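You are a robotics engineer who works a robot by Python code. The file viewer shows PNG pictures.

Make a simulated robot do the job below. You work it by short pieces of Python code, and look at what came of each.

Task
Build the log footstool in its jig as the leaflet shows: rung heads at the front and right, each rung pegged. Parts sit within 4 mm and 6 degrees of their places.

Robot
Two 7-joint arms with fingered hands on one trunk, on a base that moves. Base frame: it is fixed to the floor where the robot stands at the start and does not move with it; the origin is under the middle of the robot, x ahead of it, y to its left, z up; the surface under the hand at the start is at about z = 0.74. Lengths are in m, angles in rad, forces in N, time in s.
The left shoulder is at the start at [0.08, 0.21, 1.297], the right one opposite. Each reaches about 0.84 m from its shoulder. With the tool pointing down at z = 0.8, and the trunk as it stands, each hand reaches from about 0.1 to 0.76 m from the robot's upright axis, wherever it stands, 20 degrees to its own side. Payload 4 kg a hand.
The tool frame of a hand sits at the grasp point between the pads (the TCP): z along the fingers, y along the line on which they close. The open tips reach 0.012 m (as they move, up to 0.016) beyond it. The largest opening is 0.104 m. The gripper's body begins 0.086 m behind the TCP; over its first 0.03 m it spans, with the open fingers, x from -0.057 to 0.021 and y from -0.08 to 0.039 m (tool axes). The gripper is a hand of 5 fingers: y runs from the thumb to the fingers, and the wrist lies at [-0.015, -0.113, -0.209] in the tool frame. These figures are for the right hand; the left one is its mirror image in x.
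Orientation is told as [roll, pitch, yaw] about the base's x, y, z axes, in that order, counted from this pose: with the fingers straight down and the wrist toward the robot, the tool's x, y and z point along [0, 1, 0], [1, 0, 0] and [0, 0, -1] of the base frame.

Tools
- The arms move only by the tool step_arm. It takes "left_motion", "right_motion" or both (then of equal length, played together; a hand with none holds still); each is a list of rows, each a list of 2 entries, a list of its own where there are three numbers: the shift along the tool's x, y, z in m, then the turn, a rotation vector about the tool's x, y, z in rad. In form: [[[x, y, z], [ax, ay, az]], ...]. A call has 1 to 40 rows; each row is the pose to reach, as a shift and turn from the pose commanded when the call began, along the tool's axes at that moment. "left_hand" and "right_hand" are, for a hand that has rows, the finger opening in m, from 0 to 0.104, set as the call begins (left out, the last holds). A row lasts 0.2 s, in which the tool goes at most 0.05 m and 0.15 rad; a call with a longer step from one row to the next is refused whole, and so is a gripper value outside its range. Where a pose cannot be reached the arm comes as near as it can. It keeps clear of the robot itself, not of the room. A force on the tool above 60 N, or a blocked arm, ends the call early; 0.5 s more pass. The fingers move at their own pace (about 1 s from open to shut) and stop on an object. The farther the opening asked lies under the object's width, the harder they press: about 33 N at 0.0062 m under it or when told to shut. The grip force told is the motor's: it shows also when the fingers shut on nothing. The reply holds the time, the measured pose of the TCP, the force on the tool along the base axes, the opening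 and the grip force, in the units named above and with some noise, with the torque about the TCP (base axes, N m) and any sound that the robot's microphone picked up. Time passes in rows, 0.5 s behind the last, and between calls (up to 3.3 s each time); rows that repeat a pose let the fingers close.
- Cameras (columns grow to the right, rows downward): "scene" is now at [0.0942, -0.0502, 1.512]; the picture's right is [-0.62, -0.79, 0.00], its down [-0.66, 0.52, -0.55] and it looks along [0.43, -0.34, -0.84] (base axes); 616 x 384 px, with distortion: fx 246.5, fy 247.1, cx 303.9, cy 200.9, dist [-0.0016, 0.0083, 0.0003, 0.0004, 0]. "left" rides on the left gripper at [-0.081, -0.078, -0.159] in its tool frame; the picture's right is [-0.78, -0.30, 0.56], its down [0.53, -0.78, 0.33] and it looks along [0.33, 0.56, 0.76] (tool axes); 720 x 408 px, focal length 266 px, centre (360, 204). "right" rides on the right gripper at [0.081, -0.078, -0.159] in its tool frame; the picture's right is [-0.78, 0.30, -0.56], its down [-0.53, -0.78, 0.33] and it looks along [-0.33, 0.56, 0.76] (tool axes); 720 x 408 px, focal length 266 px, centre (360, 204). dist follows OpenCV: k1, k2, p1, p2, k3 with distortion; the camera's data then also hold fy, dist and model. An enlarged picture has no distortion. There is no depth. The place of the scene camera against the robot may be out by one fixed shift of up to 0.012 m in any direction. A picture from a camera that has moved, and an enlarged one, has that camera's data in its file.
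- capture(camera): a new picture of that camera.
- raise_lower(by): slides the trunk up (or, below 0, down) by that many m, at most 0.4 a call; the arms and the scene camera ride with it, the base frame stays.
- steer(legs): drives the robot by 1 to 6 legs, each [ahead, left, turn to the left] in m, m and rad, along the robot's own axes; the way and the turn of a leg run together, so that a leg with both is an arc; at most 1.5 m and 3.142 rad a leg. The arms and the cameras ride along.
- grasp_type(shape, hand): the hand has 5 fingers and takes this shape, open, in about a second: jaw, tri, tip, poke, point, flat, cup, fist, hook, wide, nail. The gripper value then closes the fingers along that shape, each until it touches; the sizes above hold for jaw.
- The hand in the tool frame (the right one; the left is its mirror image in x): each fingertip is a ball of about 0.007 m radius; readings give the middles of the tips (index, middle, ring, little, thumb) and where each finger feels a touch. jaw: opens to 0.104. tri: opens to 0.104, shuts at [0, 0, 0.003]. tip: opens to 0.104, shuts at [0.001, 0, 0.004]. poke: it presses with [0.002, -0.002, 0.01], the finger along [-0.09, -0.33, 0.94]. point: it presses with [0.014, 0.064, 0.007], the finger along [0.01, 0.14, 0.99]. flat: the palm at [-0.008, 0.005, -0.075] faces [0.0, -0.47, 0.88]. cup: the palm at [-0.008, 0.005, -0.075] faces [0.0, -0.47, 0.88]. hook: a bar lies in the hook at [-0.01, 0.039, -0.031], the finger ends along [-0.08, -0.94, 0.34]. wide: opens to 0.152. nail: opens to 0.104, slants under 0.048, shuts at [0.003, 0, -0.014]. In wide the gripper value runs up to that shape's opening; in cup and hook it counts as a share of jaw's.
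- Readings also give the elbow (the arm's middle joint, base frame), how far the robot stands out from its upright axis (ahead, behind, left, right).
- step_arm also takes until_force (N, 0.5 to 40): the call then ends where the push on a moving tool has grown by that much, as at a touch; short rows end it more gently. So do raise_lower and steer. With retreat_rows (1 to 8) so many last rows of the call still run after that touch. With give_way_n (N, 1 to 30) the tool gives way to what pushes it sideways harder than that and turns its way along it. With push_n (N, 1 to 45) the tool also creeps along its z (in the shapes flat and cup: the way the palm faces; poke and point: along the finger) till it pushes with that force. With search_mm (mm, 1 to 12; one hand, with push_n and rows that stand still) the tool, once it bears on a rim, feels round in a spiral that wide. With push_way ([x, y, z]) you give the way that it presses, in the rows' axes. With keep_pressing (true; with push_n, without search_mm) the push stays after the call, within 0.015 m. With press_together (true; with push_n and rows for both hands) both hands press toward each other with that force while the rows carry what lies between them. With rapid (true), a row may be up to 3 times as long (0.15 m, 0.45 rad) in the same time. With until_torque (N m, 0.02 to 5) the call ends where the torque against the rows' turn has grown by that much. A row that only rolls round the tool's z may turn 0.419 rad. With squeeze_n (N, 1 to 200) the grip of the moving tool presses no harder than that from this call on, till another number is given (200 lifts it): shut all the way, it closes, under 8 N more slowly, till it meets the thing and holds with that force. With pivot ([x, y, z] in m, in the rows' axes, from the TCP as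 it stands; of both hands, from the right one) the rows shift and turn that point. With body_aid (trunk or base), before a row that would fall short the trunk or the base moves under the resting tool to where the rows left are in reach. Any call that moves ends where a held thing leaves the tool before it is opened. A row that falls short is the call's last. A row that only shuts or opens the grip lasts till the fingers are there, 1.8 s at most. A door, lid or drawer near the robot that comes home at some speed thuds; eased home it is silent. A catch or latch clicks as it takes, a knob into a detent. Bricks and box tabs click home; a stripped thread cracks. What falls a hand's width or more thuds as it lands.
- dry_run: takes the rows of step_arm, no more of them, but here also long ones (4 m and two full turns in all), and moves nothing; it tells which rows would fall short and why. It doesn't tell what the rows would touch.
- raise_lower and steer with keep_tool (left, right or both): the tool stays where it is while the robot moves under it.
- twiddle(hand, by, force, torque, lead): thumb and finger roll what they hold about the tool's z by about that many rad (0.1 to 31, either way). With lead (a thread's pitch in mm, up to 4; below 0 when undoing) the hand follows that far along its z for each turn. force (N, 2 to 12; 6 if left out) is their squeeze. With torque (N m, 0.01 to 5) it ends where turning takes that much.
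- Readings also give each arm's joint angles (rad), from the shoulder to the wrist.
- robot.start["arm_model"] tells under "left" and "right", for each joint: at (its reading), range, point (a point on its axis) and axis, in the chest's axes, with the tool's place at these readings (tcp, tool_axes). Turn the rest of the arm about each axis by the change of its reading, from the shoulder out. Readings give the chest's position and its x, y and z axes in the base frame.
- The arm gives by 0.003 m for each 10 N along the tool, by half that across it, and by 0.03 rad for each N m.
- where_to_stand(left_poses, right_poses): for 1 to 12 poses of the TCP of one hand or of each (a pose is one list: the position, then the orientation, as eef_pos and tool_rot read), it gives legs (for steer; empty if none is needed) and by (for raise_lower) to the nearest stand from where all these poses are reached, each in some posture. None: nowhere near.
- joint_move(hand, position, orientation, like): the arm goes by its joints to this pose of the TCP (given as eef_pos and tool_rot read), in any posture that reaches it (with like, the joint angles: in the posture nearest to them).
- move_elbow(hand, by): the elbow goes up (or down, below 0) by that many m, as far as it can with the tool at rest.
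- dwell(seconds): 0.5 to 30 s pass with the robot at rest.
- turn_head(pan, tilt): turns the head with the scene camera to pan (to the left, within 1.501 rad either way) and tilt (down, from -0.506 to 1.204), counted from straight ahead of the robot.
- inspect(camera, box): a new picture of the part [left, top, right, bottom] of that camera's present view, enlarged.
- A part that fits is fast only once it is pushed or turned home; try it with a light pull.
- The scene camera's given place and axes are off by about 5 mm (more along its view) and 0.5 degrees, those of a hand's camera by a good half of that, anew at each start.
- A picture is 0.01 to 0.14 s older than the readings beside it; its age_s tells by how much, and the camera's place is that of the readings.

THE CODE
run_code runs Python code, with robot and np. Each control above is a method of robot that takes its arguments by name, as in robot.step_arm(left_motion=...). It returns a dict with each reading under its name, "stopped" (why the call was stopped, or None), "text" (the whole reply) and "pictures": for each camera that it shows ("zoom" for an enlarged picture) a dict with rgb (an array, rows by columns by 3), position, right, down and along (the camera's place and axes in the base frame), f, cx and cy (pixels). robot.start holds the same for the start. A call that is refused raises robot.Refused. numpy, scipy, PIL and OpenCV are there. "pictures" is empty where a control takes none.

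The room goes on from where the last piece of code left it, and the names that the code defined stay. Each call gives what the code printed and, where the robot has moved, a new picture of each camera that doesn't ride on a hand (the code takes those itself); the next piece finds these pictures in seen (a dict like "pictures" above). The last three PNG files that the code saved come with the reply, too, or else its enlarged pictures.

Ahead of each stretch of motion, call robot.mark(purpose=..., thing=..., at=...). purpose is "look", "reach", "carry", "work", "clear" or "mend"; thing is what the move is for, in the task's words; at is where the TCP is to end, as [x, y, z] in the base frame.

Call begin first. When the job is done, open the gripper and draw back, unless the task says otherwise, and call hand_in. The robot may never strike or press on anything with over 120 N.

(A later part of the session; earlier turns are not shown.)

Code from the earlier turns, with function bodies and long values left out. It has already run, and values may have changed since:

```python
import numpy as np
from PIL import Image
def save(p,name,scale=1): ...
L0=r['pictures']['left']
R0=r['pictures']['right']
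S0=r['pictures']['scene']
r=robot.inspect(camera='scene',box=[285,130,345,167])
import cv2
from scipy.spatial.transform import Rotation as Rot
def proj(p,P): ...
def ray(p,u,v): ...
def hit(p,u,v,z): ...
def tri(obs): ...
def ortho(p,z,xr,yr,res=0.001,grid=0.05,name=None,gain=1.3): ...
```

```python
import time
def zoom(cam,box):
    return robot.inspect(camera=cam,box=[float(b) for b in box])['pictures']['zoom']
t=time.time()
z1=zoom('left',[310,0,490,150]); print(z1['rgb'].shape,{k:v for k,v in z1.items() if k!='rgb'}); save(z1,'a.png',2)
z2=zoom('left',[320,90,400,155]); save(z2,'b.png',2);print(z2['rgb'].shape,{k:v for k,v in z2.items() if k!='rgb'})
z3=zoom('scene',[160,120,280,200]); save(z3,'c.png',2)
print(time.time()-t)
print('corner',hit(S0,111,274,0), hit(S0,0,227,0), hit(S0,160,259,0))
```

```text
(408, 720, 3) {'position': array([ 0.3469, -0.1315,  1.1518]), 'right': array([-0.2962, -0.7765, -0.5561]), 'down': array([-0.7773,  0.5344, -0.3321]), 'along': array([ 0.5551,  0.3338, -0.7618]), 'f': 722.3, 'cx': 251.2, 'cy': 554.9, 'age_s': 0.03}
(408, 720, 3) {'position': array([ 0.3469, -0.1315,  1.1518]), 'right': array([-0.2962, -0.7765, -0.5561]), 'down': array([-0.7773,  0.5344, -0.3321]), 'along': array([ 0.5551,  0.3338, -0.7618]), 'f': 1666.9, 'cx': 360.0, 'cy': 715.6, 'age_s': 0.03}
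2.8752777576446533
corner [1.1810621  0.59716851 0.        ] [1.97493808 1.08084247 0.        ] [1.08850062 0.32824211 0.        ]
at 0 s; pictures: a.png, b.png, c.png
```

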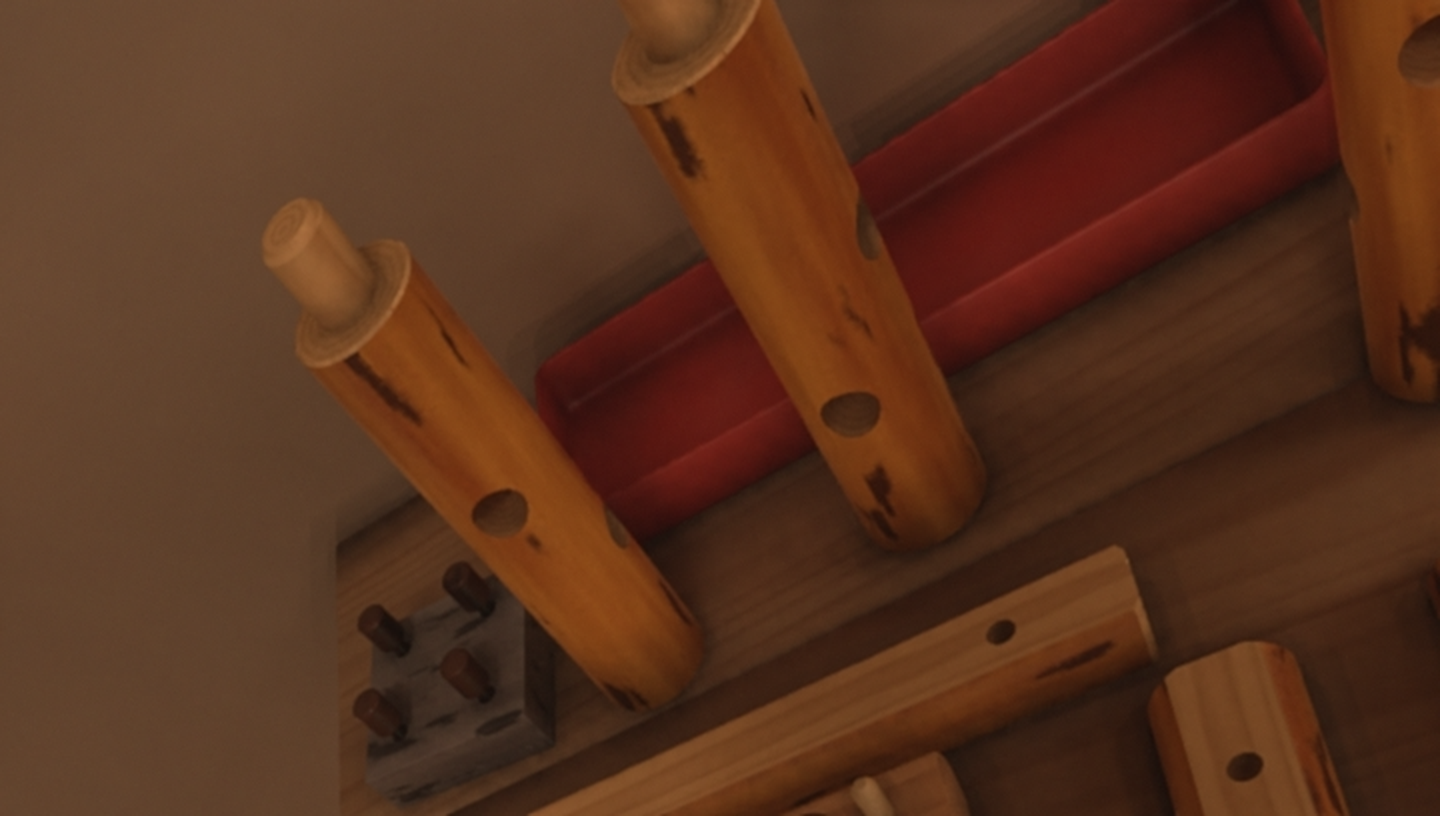

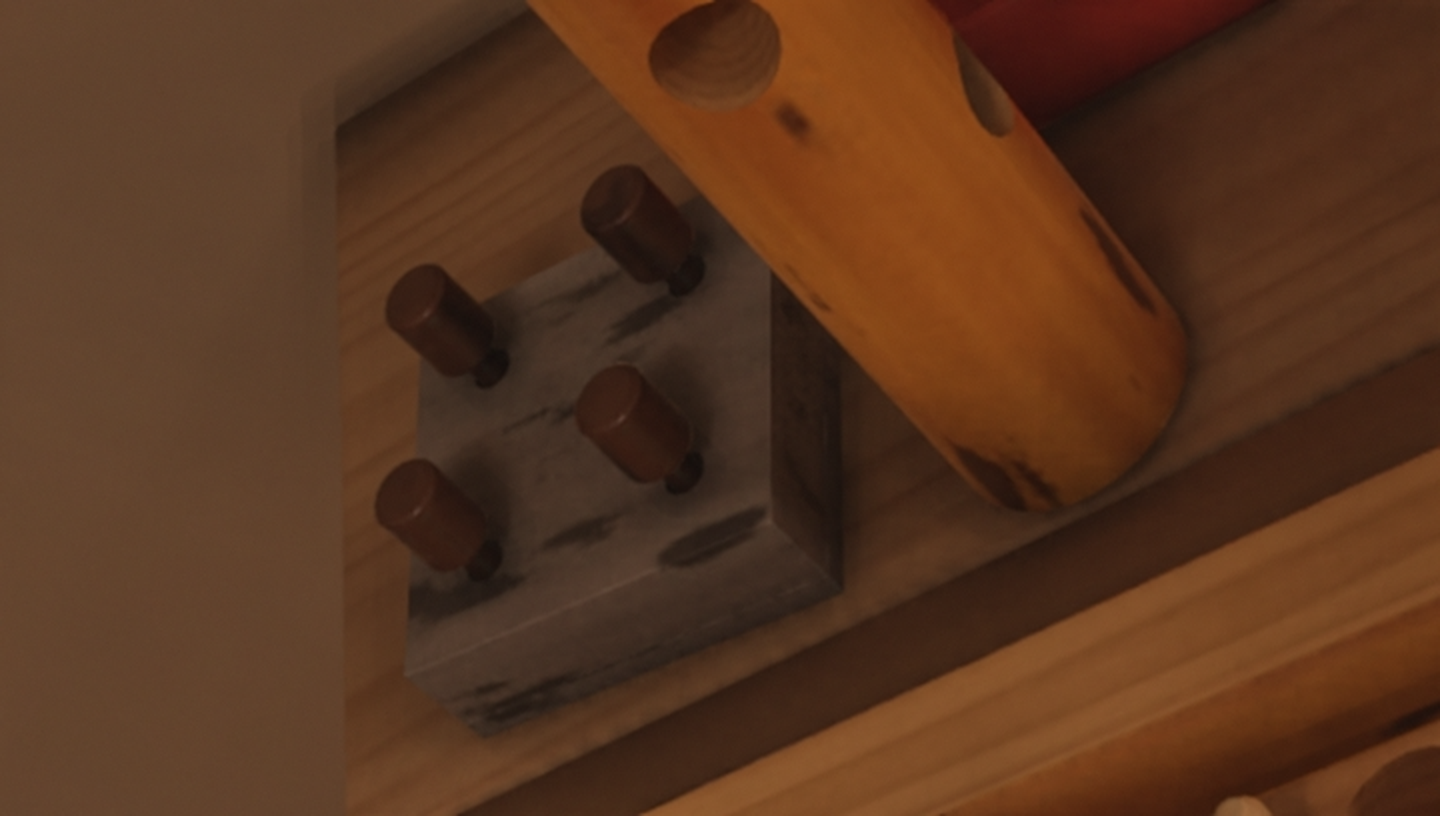

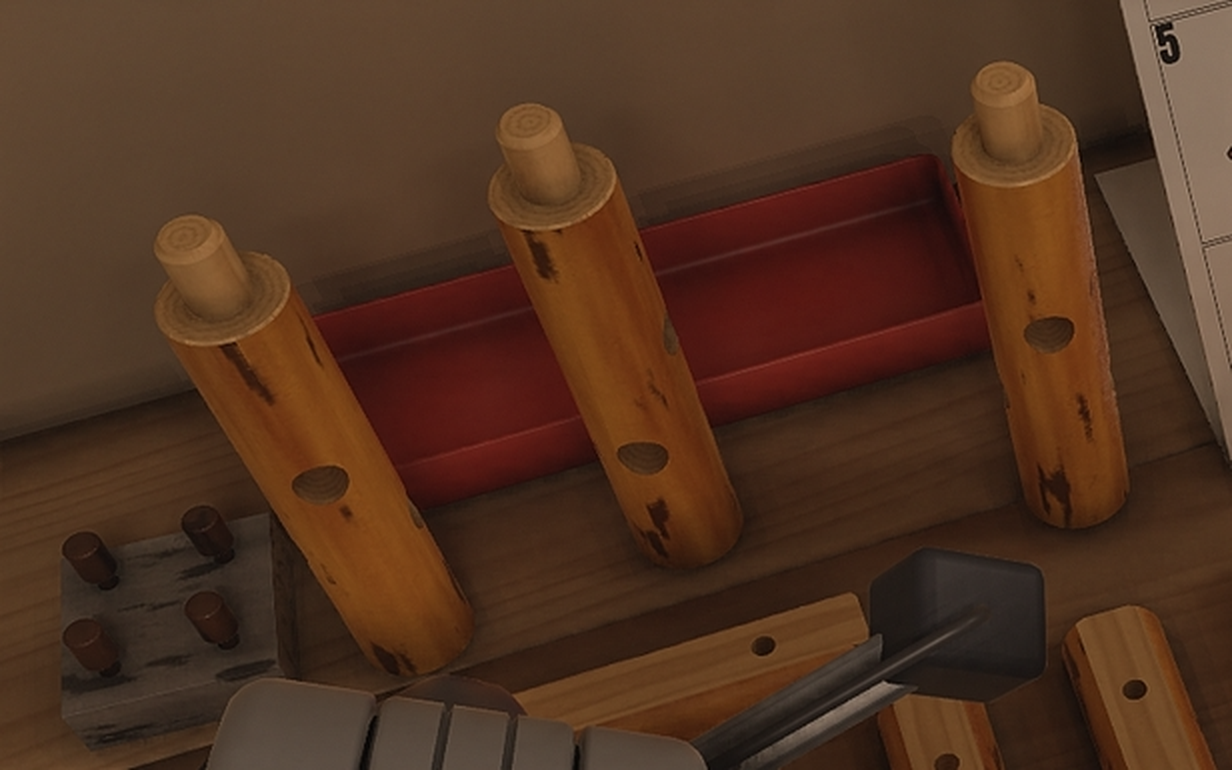

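```python
r=robot.capture(camera='right'); print(r.keys()); print(r['text'])
CAMWH={'scene':(616,384),'left':(720,408),'right':(720,408)}
def mosaic(cam,box,k=4):
    base=robot.capture(camera=cam)['pictures'][cam]
    W,H=CAMWH[cam]; tw,th=W/k,H/k
    l,t,rr,b=box
    nx=max(1,int(np.ceil((rr-l)/(tw*0.96)))); ny=max(1,int(np.ceil((b-t)/(th*0.96))))
    out=np.zeros((int((b-t)*k),int((rr-l)*k),3),np.uint8)
    M=dict(position=base['position'],right=base['right'],down=base['down'],along=base['along'],f=base['f']*k,cx=(base['cx']-l)*k,cy=(base['cy']-t)*k,cam=cam)
    best=np.full(out.shape[:2],-1e9,np.float32)
    uu,vv=np.meshgrid(np.arange(out.shape[1])+0.5,np.arange(out.shape[0])+0.5)
    xn=(uu-M['cx'])/M['f']; yn=(vv-M['cy'])/M['f']
    for i in range(nx):
        for j in range(ny):
            cx=l+(rr-l)*(i+.5)/nx; cy=t+(b-t)*(j+.5)/ny
            cx=np.clip(cx,tw/2,W-tw/2); cy=np.clip(cy,th/2,H-th/2)
            z=zoom(cam,[cx-tw/2,cy-th/2,cx+tw/2,cy+th/2])
            u=(xn*z['f']+z['cx']).astype(np.float32); v=(yn*z['f']+z['cy']).astype(np.float32)
            h,w=z['rgb'].shape[:2]
            sc=np.minimum(np.minimum(u,w-u),np.minimum(v,h-v))
            m=(sc>best)&(sc>0)
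            im=cv2.remap(z['rgb'],u-0.5,v-0.5,cv2.INTER_CUBIC,borderMode=cv2.BORDER_REPLICATE)
            out[m]=im[m]; best[m]=sc[m]
    M['rgb']=out
    return M
t=time.time()
ML0=mosaic('left',[300,0,720,380],4); MR0=mosaic('right',[0,0,480,408],4); MS0=mosaic('scene',[145,100,400,310],5)
print(time.time()-t)
import pickle
def dump(**k):
    for n,v in k.items(): pickle.dump(v,open(n+'.pkl','wb'))
dump(ML0=ML0,MR0=MR0,MS0=MS0)
save(ML0,'a.png');save(MR0,'b.png');save(MS0,'c.png')
```

```text
dict_keys(['stopped', 'text', 'taken', 'pictures'])
taken
21.488517999649048
at 0 s; pictures: a.png, b.png, c.png
```

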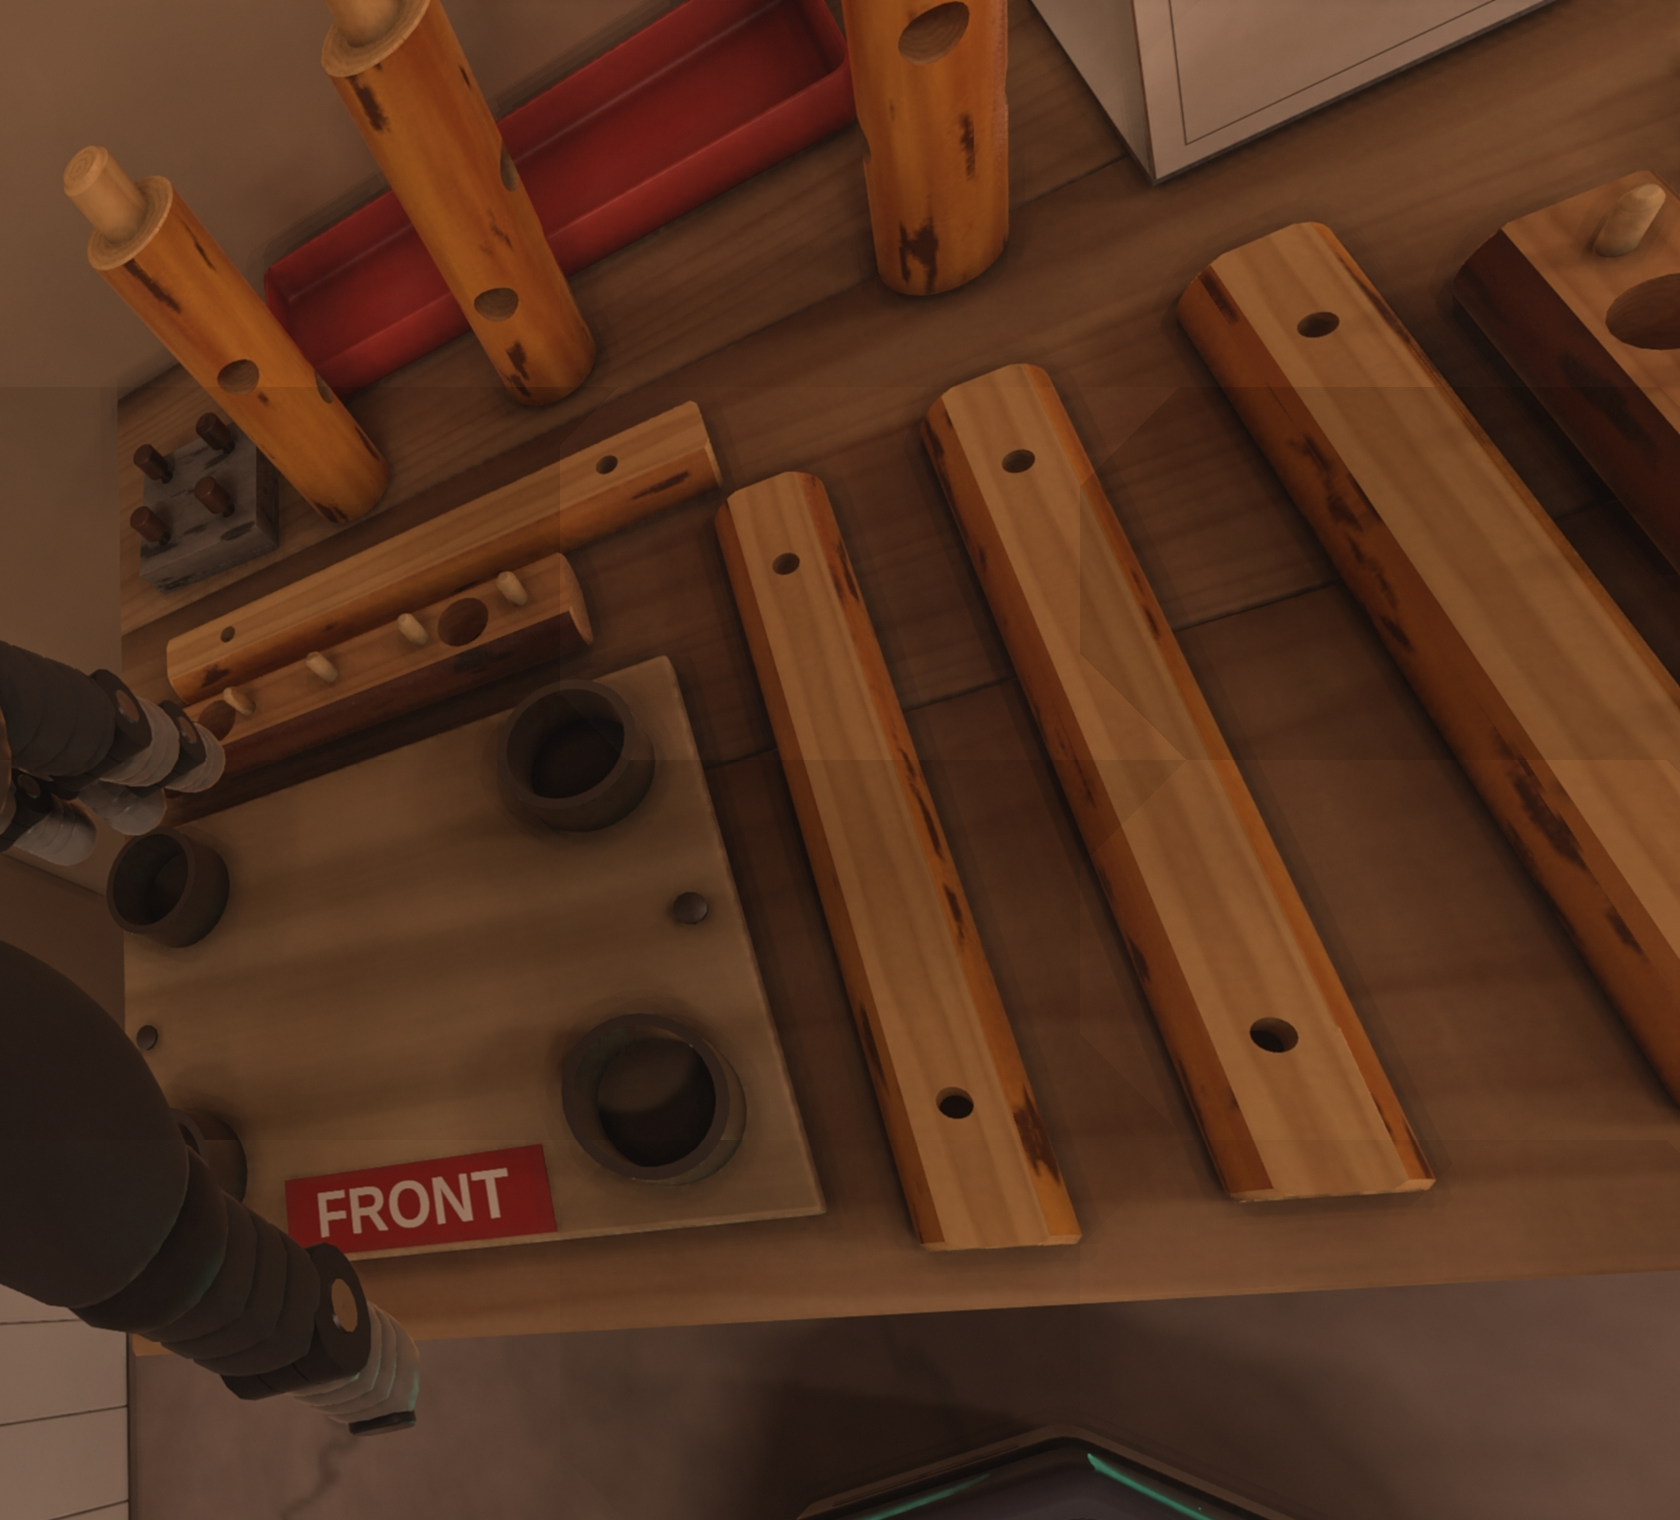

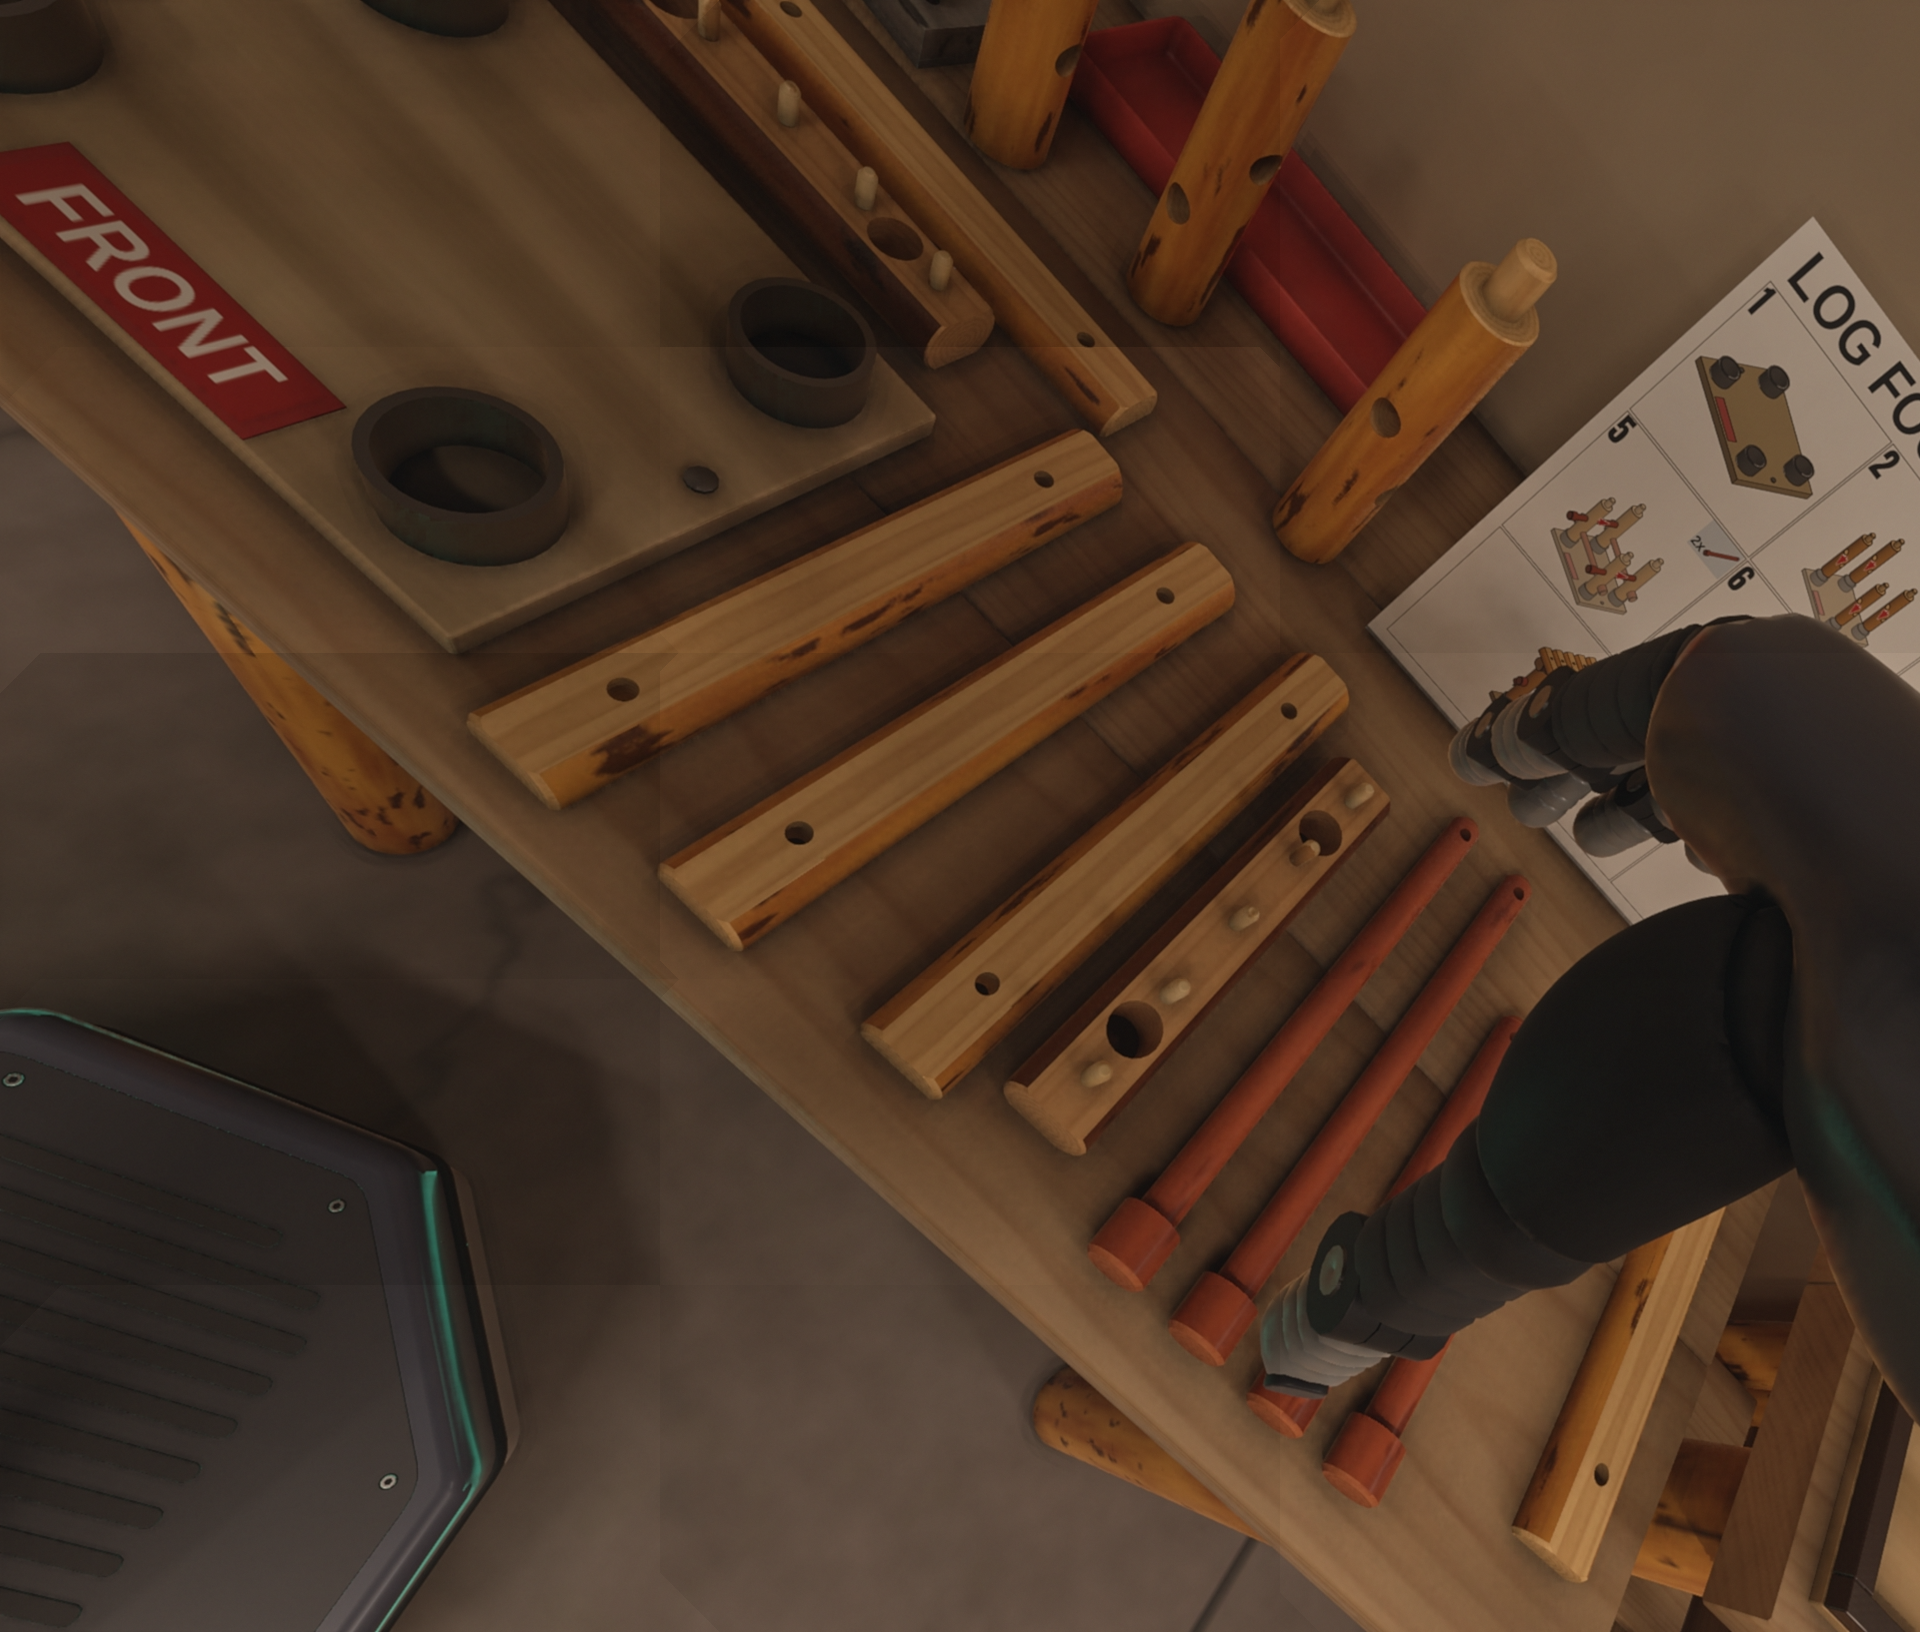

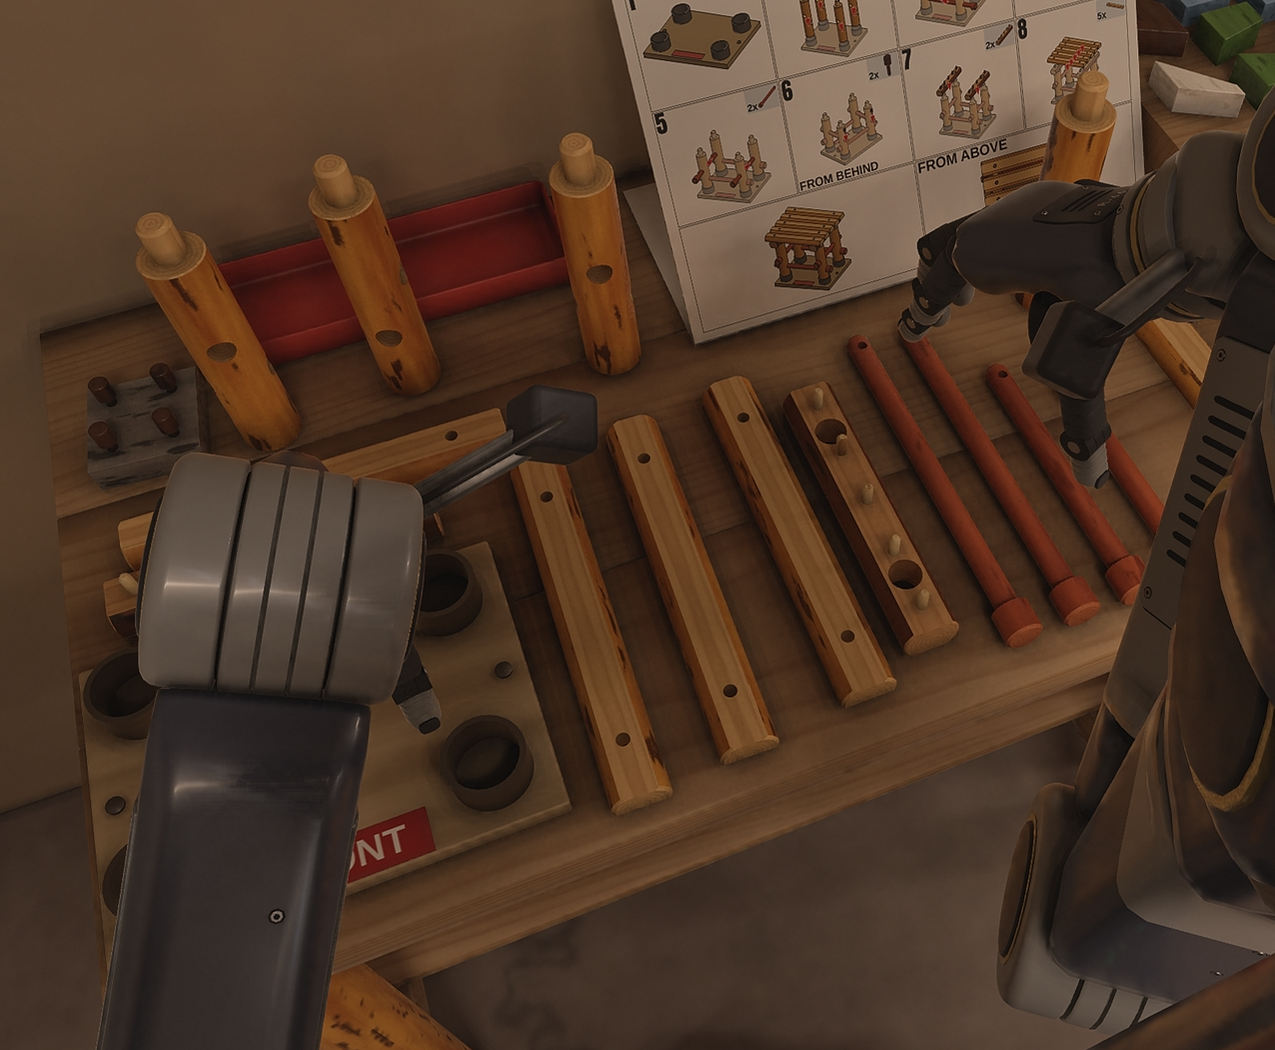

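```python
from scipy.optimize import least_squares
np.set_printoptions(precision=4,suppress=True,linewidth=160)
PT={
's1f':dict(L=(786,563),R=(1044,479),S=(546,496)),'s1n':dict(L=(956,1102),R=(623,689),S=(623,739)),
's2f':dict(L=(1018,461),R=(1165,595),S=(644,458)),'s2n':dict(L=(1274,1034),R=(799,832),S=(730,690)),
's3f':dict(L=(1318,324),R=(1289,710),S=(743,417)),'s3n':dict(R=(987,983),S=(848,636)),
's4r':dict(L=(607,464),R=(1086,339),S=(451,435)),'s4l':dict(L=(228,634),R=(791,9)),
'scrR':dict(L=(690,907),R=(701,478),S=(504,669)),'scrL':dict(L=(147,1036),S=(115,805)),
'leaf':dict(L=(1154,181),R=(1369,629),S=(696,342)),
'labTR':dict(L=(542,1145),R=(346,407),S=(424,807)),'labBR':dict(L=(556,1231),R=(245,439),S=(435,849)),'labTL':dict(L=(286,1181),R=(69,142)),
'bBr':dict(L=(462,621),R=(895,238)),'bAf':dict(R=(1320,833),S=(831,431)),'bAn':dict(R=(1135,1029),S=(905,574)),
'r1h':dict(R=(1466,833),S=(862,345)),'l3t':dict(R=(1537,256),S=(575,144)),'l1t':dict(L=(84,171),S=(152,224)),
'l1u':dict(L=(238,377),S=(222,351)),'l2l':dict(L=(496,304),R=(1179,203),S=(389,338)),'l3u':dict(L=(934,32),R=(1386,417),S=(600,274)),
'jFR':dict(L=(824,1210),R=(455,640),S=(570,803)),'jBR':dict(L=(666,657),R=(934,417),S=(486,541)),
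}
def adj(p,d):
    # d: translation (camera axes), rotvec (camera axes)
    Rc=np.stack([p['right'],p['down'],p['along']],1)
    U,_,Vt=np.linalg.svd(Rc); Rc=U@Vt
    q=dict(p); q['position']=p['position']+Rc@d[:3]; Rn=Rc@Rot.from_rotvec(d[3:]).as_matrix()
    q['right'],q['down'],q['along']=Rn[:,0],Rn[:,1],Rn[:,2]; return q
C0={'L':ML0,'R':MR0,'S':MS0}
names=list(PT)
X0=np.array([tri([(C0[c],*uv) for c,uv in PT[n].items()])[0] for n in names])
def res(x):
    cams={c:adj(C0[c],x[6*i:6*i+6]) for i,c in enumerate('LRS')}
    X=x[18:].reshape(-1,3); r=[]
    for n,P in zip(names,X):
        for c,uv in PT[n].items(): r+=list((proj(cams[c],P)-uv)/1.0)
    r+=list(x[0:3]/0.002)+list(x[3:6]/0.004)+list(x[6:9]/0.002)+list(x[9:12]/0.004)+list(x[12:15]/0.008)+list(x[15:18]/0.007)
    D=dict(zip(names,X))
    zs=np.array([D[k][2] for k in ['s1f','s1n','s2f','s2n','s3f','s3n','s4r','s4l']]); r+=list((zs-zs.mean())/0.0003)
    return np.array(r)
s=least_squares(res,np.r_[np.zeros(18),X0.ravel()],loss='soft_l1')
print(s.x[:18].reshape(3,6)); print(np.abs(s.fun).max(),np.sqrt((s.fun**2).mean()))
D0=dict(zip(names,s.x[18:].reshape(-1,3)))
for n in names: print(n,D0[n])
CAL={'left':s.x[0:6].copy(),'right':s.x[6:12].copy(),'scene':s.x[12:18].copy()}
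for a,b in (('s1f','s1n'),('s2f','s2n'),('s3f','s3n'),('s4r','s4l'),('bAf','bAn'),('scrL','scrR'),('jBR','jFR'),('labTL','labTR')):
    d=D0[a]-D0[b]; print(a,b,np.linalg.norm(d),np.arctan2(d[1],d[0]))
```

```text
[[ 0.0025 -0.0005  0.0012 -0.0032 -0.0022 -0.0035]
 [ 0.0002 -0.0009 -0.0034 -0.0014 -0.0011  0.0033]
 [-0.0021  0.0115  0.     -0.0004  0.0032  0.0014]]
2.3613461177376394 0.48498342117036847
s1f [ 0.5816 -0.2084  0.764 ]
s1n [ 0.3931 -0.1471  0.764 ]
s2f [ 0.5657 -0.2825  0.764 ]
s2n [ 0.3777 -0.2207  0.7639]
s3f [ 0.5504 -0.3627  0.764 ]
s3n [ 0.3602 -0.3065  0.764 ]
s4r [ 0.672  -0.1821  0.764 ]
s4l [0.7281 0.0077 0.764 ]
scrR [ 0.4845 -0.1131  0.7608]
scrL [0.5564 0.1251 0.7575]
leaf [ 0.6482 -0.3877  0.7411]
labTR [ 0.4348 -0.0258  0.7583]
labBR [ 0.4073 -0.0175  0.758 ]
labTL [0.4649 0.0769 0.7607]
bBr [ 0.6389 -0.0977  0.7741]
bAf [ 0.4934 -0.4011  0.774 ]
bAn [ 0.3686 -0.3644  0.7732]
r1h [ 0.5503 -0.4797  0.7625]
l3t [ 0.6739 -0.3267  0.9598]
l1t [ 0.7779 -0.0813  0.957 ]
l1u [ 0.7565 -0.0775  0.8584]
l2l [ 0.7399 -0.1818  0.8132]
l3u [ 0.6574 -0.3193  0.8584]
jFR [ 0.382  -0.0984  0.7557]
jBR [ 0.5787 -0.1558  0.7581]
s1f s1n 0.19821158821477633 -0.31459987160347425
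s2f s2n 0.1979047341510843 -0.3176279230832775
s3f s3n 0.19832095886272835 -0.28709723357563294
s4r s4l 0.19788800296714815 -1.8582191756891828
bAf bAn 0.1300936789559235 -0.2863473261486453
scrL scrR 0.24888177790157215 1.2776075342429303
jBR jFR 0.20498410624488791 -0.2837718743526866
labTL labTR 0.10701871143161533 1.2862106473616377
at 0 s; pictures: none, as the robot has not moved
```

```python
from scipy.ndimage import map_coordinates, gaussian_filter
TH=-0.29
def Rz(a): return Rot.from_euler('z',a).as_matrix()
def Rx(a): return Rot.from_euler('x',a).as_matrix()
def Ry(a): return Rot.from_euler('y',a).as_matrix()
RB=Rz(TH)
def toB(p): return np.asarray(p,float)@RB
def frB(p): return np.asarray(p,float)@RB.T
def cal(p,cam=None): return adj(p,CAL[cam or p['cam']])
def unit(v): v=np.asarray(v,float); return v/np.linalg.norm(v)
def perp(n):
    n=unit(n); a=np.cross(n,[0,0,1.]) if abs(n[2])<0.9 else np.cross(n,[0,1.,0]); a=unit(a); return a,np.cross(n,a)
def circ(c,n,r,N=48,view=None,part=None):
    a,b=perp(n); c=np.asarray(c,float)
    if part is None: ph=np.arange(N)*2*np.pi/N
    else:
        e=view['position']-c; p0=np.arctan2(e@b,e@a)+(0 if part[0]=='near' else np.pi); ph=p0+np.linspace(-part[1],part[1],N)
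    P=c+r*(np.outer(np.cos(ph),a)+np.outer(np.sin(ph),b)); T=-np.outer(np.sin(ph),a)+np.outer(np.cos(ph),b)
    return P,T
def sil(p0,p1,r,view,N=20,sides=(1,-1)):
    p0=np.asarray(p0,float);p1=np.asarray(p1,float); d=unit(p1-p0); e=view['position']-p0; e=e-(e@d)*d; D=np.linalg.norm(e); e/=D; t=np.cross(d,e)
    s=np.linspace(0,1,N)[:,None]; P=[p0+(p1-p0)*s+r*(sg*np.sqrt(1-(r/D)**2)*t+(r/D)*e) for sg in sides]
    P=np.vstack(P); return P,np.tile(d,(len(P),1))
def xhole(c,ax,hd,R,rh,N=32):
    ax=unit(ax); hd=unit(hd); l=np.cross(ax,hd); ph=np.arange(N)*2*np.pi/N
    f=lambda ph: np.asarray(c)+np.outer(rh*np.cos(ph),l)+np.outer(rh*np.sin(ph),ax)+np.outer(np.sqrt(R*R-(rh*np.cos(ph))**2),hd)
    P=f(ph); T=f(ph+1e-3)-P; return P,T/np.linalg.norm(T,axis=1)[:,None]
def cat(*a): return np.vstack([x[0] for x in a]),np.vstack([x[1] for x in a])
_gc={}
def gimg(v):
    k=id(v['rgb'])
    if k not in _gc:
        if len(_gc)>12: _gc.clear()
        _gc[k]=(v['rgb'],gaussian_filter(np.log(v['rgb'].astype(np.float32)+12),(1.0,1.0,0)))
    return _gc[k][1]
def find_edges(v,P,T,w,minsc=0.012):
    uv=proj(v,P); t=proj(v,P+T*1e-4)-uv; t/=np.linalg.norm(t,axis=1)[:,None]+1e-12; n=np.stack([-t[:,1],t[:,0]],1)
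    s=np.arange(-w-1,w+1.01,0.5); G=gimg(v); acc=0
    for o in (-2,0,2):
        q=uv[:,None,:]+n[:,None,:]*s[None,:,None]+t[:,None,:]*o
        acc=acc+np.stack([map_coordinates(G[...,c],[q[...,1]-.5,q[...,0]-.5],order=1,mode='nearest') for c in range(3)],-1)/3
    g=np.linalg.norm(acc[:,2:]-acc[:,:-2],axis=-1); ss=s[1:-1]
    gw=g*np.exp(-0.5*(ss/(w*0.9))**2); k=np.clip(gw.argmax(1),1,len(ss)-2); i=np.arange(len(k))
    a,b,c=g[i,k-1],g[i,k],g[i,k+1]; off=np.clip(0.5*(a-c)/(a-2*b+c-1e-9),-1,1)*0.5
    h,wd=v['rgb'].shape[:2]
    ok=(b>minsc)&(b>=a*0.98)&(b>=c*0.98)&(uv[:,0]>3)&(uv[:,0]<wd-3)&(uv[:,1]>3)&(uv[:,1]<h-3)
    return uv+n*(ss[k]+off)[:,None],n,ok
def efit(model,x0,views,ws=(12,8,5,3,3),prior=None,verbose=True,minsc=0.012):
    x=np.array(x0,float); x0=x.copy()
    for w in ws:
        E=[find_edges(v,*model(x,v),w,minsc) for v in views]
        def rs(x):
            r=[(((proj(v,model(x,v)[0])-e[0])*e[1]).sum(1))[e[2]] for v,e in zip(views,E)]
            if prior is not None: r.append((x-x0)/np.array(prior))
            return np.concatenate(r)
        s=least_squares(rs,x,loss='cauchy',f_scale=max(0.7,w/5),x_scale=0.001,diff_step=None); x=s.x
    if verbose:
        try: sd=np.sqrt(np.diag(np.linalg.inv(s.jac.T@s.jac)))*0.7
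        except Exception: sd=None
        print('  fit n',[int(e[2].sum()) for e in E],'of',[len(e[2]) for e in E],'med',round(float(np.median(np.abs(s.fun))),2),'sd',sd)
    return x
def overlay(items,name,size=360,margin=25,gain=1.5,cols=4):
    tiles=[]
    for v,P in items:
        uv=proj(v,P); h,w=v['rgb'].shape[:2]; ins=(uv[:,0]>-50)&(uv[:,0]<w+50)&(uv[:,1]>-50)&(uv[:,1]<h+50)
        if ins.sum()==0: continue
        uv=uv[ins]; lo=uv.min(0)-margin; hi=uv.max(0)+margin; c=(lo+hi)/2; k=size/(hi-lo).max()
        A=np.array([[k,0,size/2-k*c[0]+0.5*k-0.5],[0,k,size/2-k*c[1]+0.5*k-0.5]])
        im=cv2.warpAffine(v['rgb'],A,(size,size),flags=cv2.INTER_CUBIC); im=np.clip(im.astype(float)*gain,0,255).astype(np.uint8)
        for q in (uv-c)*k+size/2-0.5: cv2.circle(im,(int(round(q[0]*16)),int(round(q[1]*16))),14,(0,255,255),-1,cv2.LINE_AA,4)
        tiles.append(im)
    cols=min(cols,len(tiles))
    while len(tiles)%cols: tiles.append(np.zeros_like(tiles[0]))
    Image.fromarray(np.vstack([np.hstack(tiles[i:i+cols]) for i in range(0,len(tiles),cols)])).save(name)
VL,VR,VS=cal(ML0),cal(MR0),cal(MS0)
Z=np.array([0,0,1.])
c1,_=tri([(VL,643,1090),(VR,457,446),(VS,486,752)]); c2,_=tri([(VL,563,738),(VR,801,330)]); print(c1,c2,toB(c1),toB(c2))
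def m_sock(x,v): return cat(circ(x[:3],Z,x[3]),circ(x[:3],Z,x[4]))
xa=efit(m_sock,[*c1,0.0215,0.027],[VL,VR,VS],ws=(8,5,3,3)); xb=efit(m_sock,[*c2,0.0215,0.027],[VL,VR],ws=(8,5,3,3))
print(xa,xb,toB(xa[:3]),toB(xb[:3]))
c3=hit(VL,151,880,xa[2]); xc=efit(lambda x,v:m_sock([x[0],x[1],xa[2],xa[3],xa[4]],v),c3[:2],[VL],ws=(8,5,3,3)); print(xc,toB([*xc,0]))
overlay([(v,m_sock(xa,v)[0]) for v in (VL,VR,VS)]+[(VL,m_sock([*xc,*xa[2:]],VL)[0])],'a.png',size=300)
```

```text
[ 0.4271 -0.0725  0.7933] [ 0.5532 -0.1081  0.7892] [0.43   0.0526 0.7933] [0.561  0.0546 0.7892]
  fit n [91, 95, 88] of [96, 96, 96] med 0.17 sd [0.     0.     0.0001 0.     0.    ]
  fit n [93, 91] of [96, 96] med 0.11 sd [0.0001 0.0001 0.0002 0.     0.    ]
[ 0.4291 -0.0707  0.7856  0.0223  0.0262] [ 0.5546 -0.1077  0.7858  0.0222  0.0263] [0.4314 0.0549 0.7856] [0.5623 0.0554 0.7858]
  fit n [90] of [96] med 0.12 sd [0.0001 0.0001]
[0.6109 0.0824] [0.5618 0.2536 0.    ]
at 0 s; pictures: a.png
```

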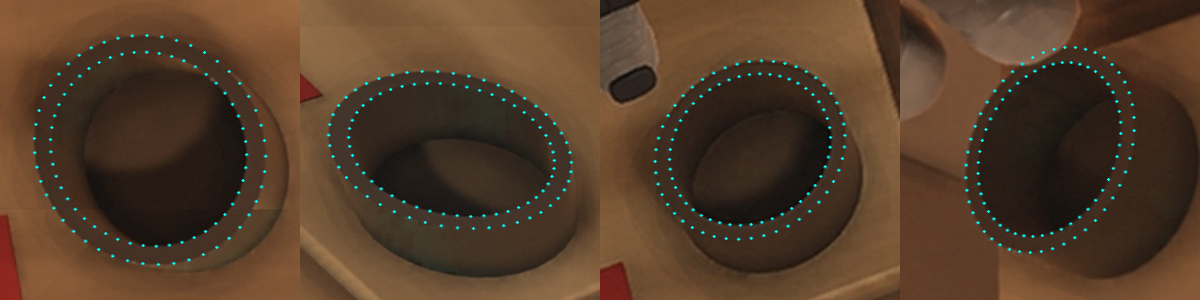

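```python
def dirv(a): return np.array([np.cos(a),np.sin(a),0.])
def m_leg0(x,v):
    c=np.array([x[0],x[1],0]); zs,R,zt,rt,yaw,zl,zu,rh,zb=x[2:]
    parts=[sil(c+Z*(zb+0.01),c+Z*(zs-0.005),R,v,30),circ(c+Z*zs,Z,R,24,v,('near',2.2)),sil(c+Z*(zs+0.006),c+Z*(zt-0.005),rt,v,6),circ(c+Z*zb,Z,R,12,v,('near',1.2))]
    e=v['position']-c; e[2]=0; e=unit(e)
    for z,a in ((zl,yaw+np.pi/2),(zu,yaw)):
        d0=dirv(a-yaw+YAW0); 
        if abs(d0@e)>0.45: parts.append(xhole(c+Z*z,Z,dirv(a)*np.sign(d0@e),R,rh))
    return cat(*parts)
LEG={}; its=[]
for n,xy,yw,vs in (('l1',(0.7779,-0.0813),-0.175,[VL,VS,VR]),('l2',None,None,[VL,VR,VS]),('l3',(0.6739,-0.3267),-0.42,[VL,VR,VS])):
    if xy is None:
        q=hit(VS,329,166,0.958); xy=q[:2]; d=D0['l2l'][:2]-xy; yw=np.arctan2(-d[1],-d[0])+np.pi/2
    YAW0=yw
    x=efit(m_leg0,[*xy,0.930,0.0205,0.958,0.0105,yw,0.813,0.8584,0.009,0.741],vs,ws=(10,6,4,3,3)); print(n,x,toB([x[0],x[1],0]),x[6]-TH); LEG[n]=x
    its+=[(v,m_leg0(x,v)[0]) for v in vs[:3]]
overlay([its[i] for i in (0,1,3,4,7,8)],'a.png',size=400,cols=3)
print(hit(VS,1094,82,0.958),toB(hit(VS,1094,82,0.958)))
print('bench foot',toB(hit(VR,400,815,0.0)),toB(hit(VR,1075,1410,0.0)))
print('bench edge',toB(hit(VL,135,1352,0.741)),toB(hit(VL,1600,1272,0.741)),toB(hit(VL,118,400,0.741)))
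```

```text
fit n [110, 122, 59] of [140, 140, 172] med 0.24 sd None
l1 [ 0.7777 -0.0818  0.9306  0.0218  1.6455  0.0104 -0.2146  0.8128  0.8573  0.0093  0.742 ] [0.7686 0.144  0.    ] 0.07535867777979771
  fit n [114, 138, 125] of [140, 172, 140] med 0.21 sd None
l2 [ 0.7574 -0.1921  0.931   0.0217  3.0039  0.0116  1.0444  0.8134  0.8577  0.0092  0.7462] [0.7807 0.0325 0.    ] 1.3344452236025754
  fit n [72, 129, 125] of [140, 140, 140] med 0.23 sd None
l3 [ 0.6769 -0.3283  0.9307  0.0218 16.2739  0.01   -0.435  23.0142  0.8575  0.0093  0.7458] [ 0.7425 -0.1211  0.    ] -0.14497073055135357
[ 0.509  -0.6397  0.958 ] [ 0.6707 -0.4675  0.958 ]
bench foot [0.423  0.2541 0.    ] [ 0.4275 -0.5542  0.    ]
bench edge [0.3642 0.3022 0.741 ] [ 0.3642 -0.144   0.741 ] [0.9411 0.306  0.741 ]
at 0 s; pictures: a.png
```

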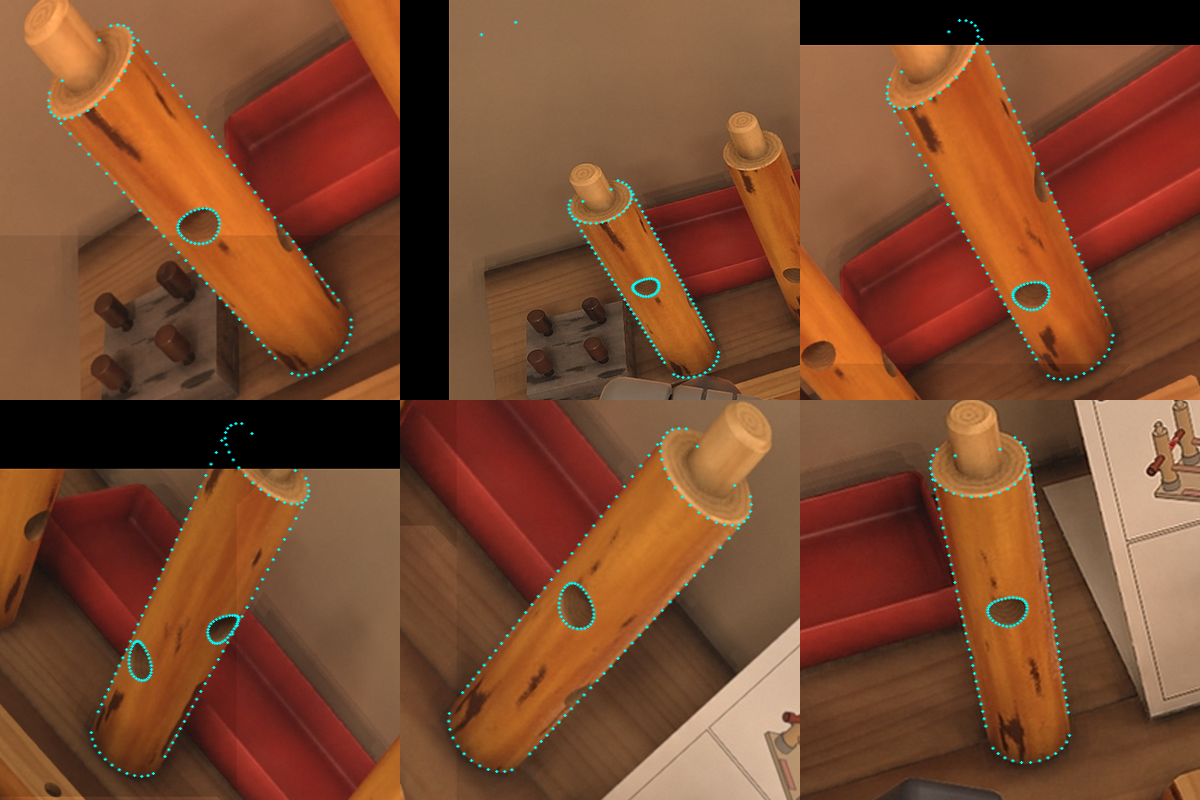

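```python
def look(cam,P,half=0.03,k=None):
    # enlarged picture around 3D points P
    b=robot.capture(camera=cam)['pictures'][cam]; b['cam']=cam; v=cal(b); P=np.atleast_2d(P); uv=proj(v,P); W,H=CAMWH[cam]
    m=half*v['f']/((P.mean(0)-v['position'])@v['along']); lo=uv.min(0)-m; hi=uv.max(0)+m; c=(lo+hi)/2
    w=max(hi[0]-lo[0],(hi[1]-lo[1])*W/H,W/6.0); w=min(w,W); h=w*H/W
    c=np.clip(c,[w/2,h/2],[W-w/2,H-h/2])
    z=zoom(cam,[c[0]-w/2,c[1]-h/2,c[0]+w/2,c[1]+h/2]); z['cam']=cam; return z
def crop(v,P,half,size=400,gain=1.5):
    uv=proj(v,P); m=half*v['f']/((np.asarray(P)-v['position'])@v['along']); k=size/(2*m)
    A=np.array([[k,0,size/2-k*uv[0]+0.5*k-0.5],[0,k,size/2-k*uv[1]+0.5*k-0.5]])
    return np.clip(cv2.warpAffine(v['rgb'],A,(size,size),flags=cv2.INTER_CUBIC).astype(float)*gain,0,255).astype(np.uint8)
def sheet(ts,name,cols=3):
    ts=list(ts); cols=min(cols,len(ts))
    while len(ts)%cols: ts.append(np.zeros_like(ts[0]))
    Image.fromarray(np.vstack([np.hstack(ts[i:i+cols]) for i in range(0,len(ts),cols)])).save(name)
h1=hit(VR,1135,1243,0.755)
ts=[]
for cam,P,h in (('right',D0['r1h'],0.03),('right',h1,0.035),('left',np.array([0.6769,-0.3283,0.75]),0.04),('right',D0['bAn'],0.04),('right',D0['s1n'],0.05),('right',np.array([0.6769,-0.3283,0.945]),0.035)):
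    ts.append(crop(cal(look(cam,P)),P,h))
sheet(ts,'a.png')
def m_rung0(x,v):
    a=x[0:3]; b=x[3:6]; d=unit(b-a); r,rh,lh=x[6:9]   # a: head outer face centre, b: a point near the tip
    return cat(sil(a+d*(lh+0.012),b-d*0.012,r,v,30),sil(a+d*0.004,a+d*(lh-0.003),rh,v,8),circ(a+d*0.0005,d,rh-0.0005,14,v,('near',1.3)),circ(a+d*lh,d,rh,10,v,('near',1.0)))
a0=hit(VR,1116,1264,0.755); b0=D0['r1h']-Z*0.009
x=efit(m_rung0,[*a0,*b0,0.0085,0.014,0.024],[VR,VS],ws=(8,5,3,3),prior=[.01]*3+[.002]*3+[.01]*3); print(x,toB(x[:3]),toB(x[3:6]),np.linalg.norm(x[3:6]-x[:3]))
overlay([(v,m_rung0(x,v)[0]) for v in (VR,VS)],'b.png',size=500)
```

```text
fit n [100, 100] of [100, 100] med 0.11 sd [0.0002 0.0002 0.0006 0.0014 0.0006 0.0012 0.     0.0001 0.0001]
[ 0.288  -0.4031  0.7571  0.5501 -0.4818  0.7485  0.009   0.0138  0.0222] [ 0.3913 -0.3039  0.7571] [ 0.6649 -0.3044  0.7485] 0.2737501806086649
at 0 s; pictures: a.png, b.png
```

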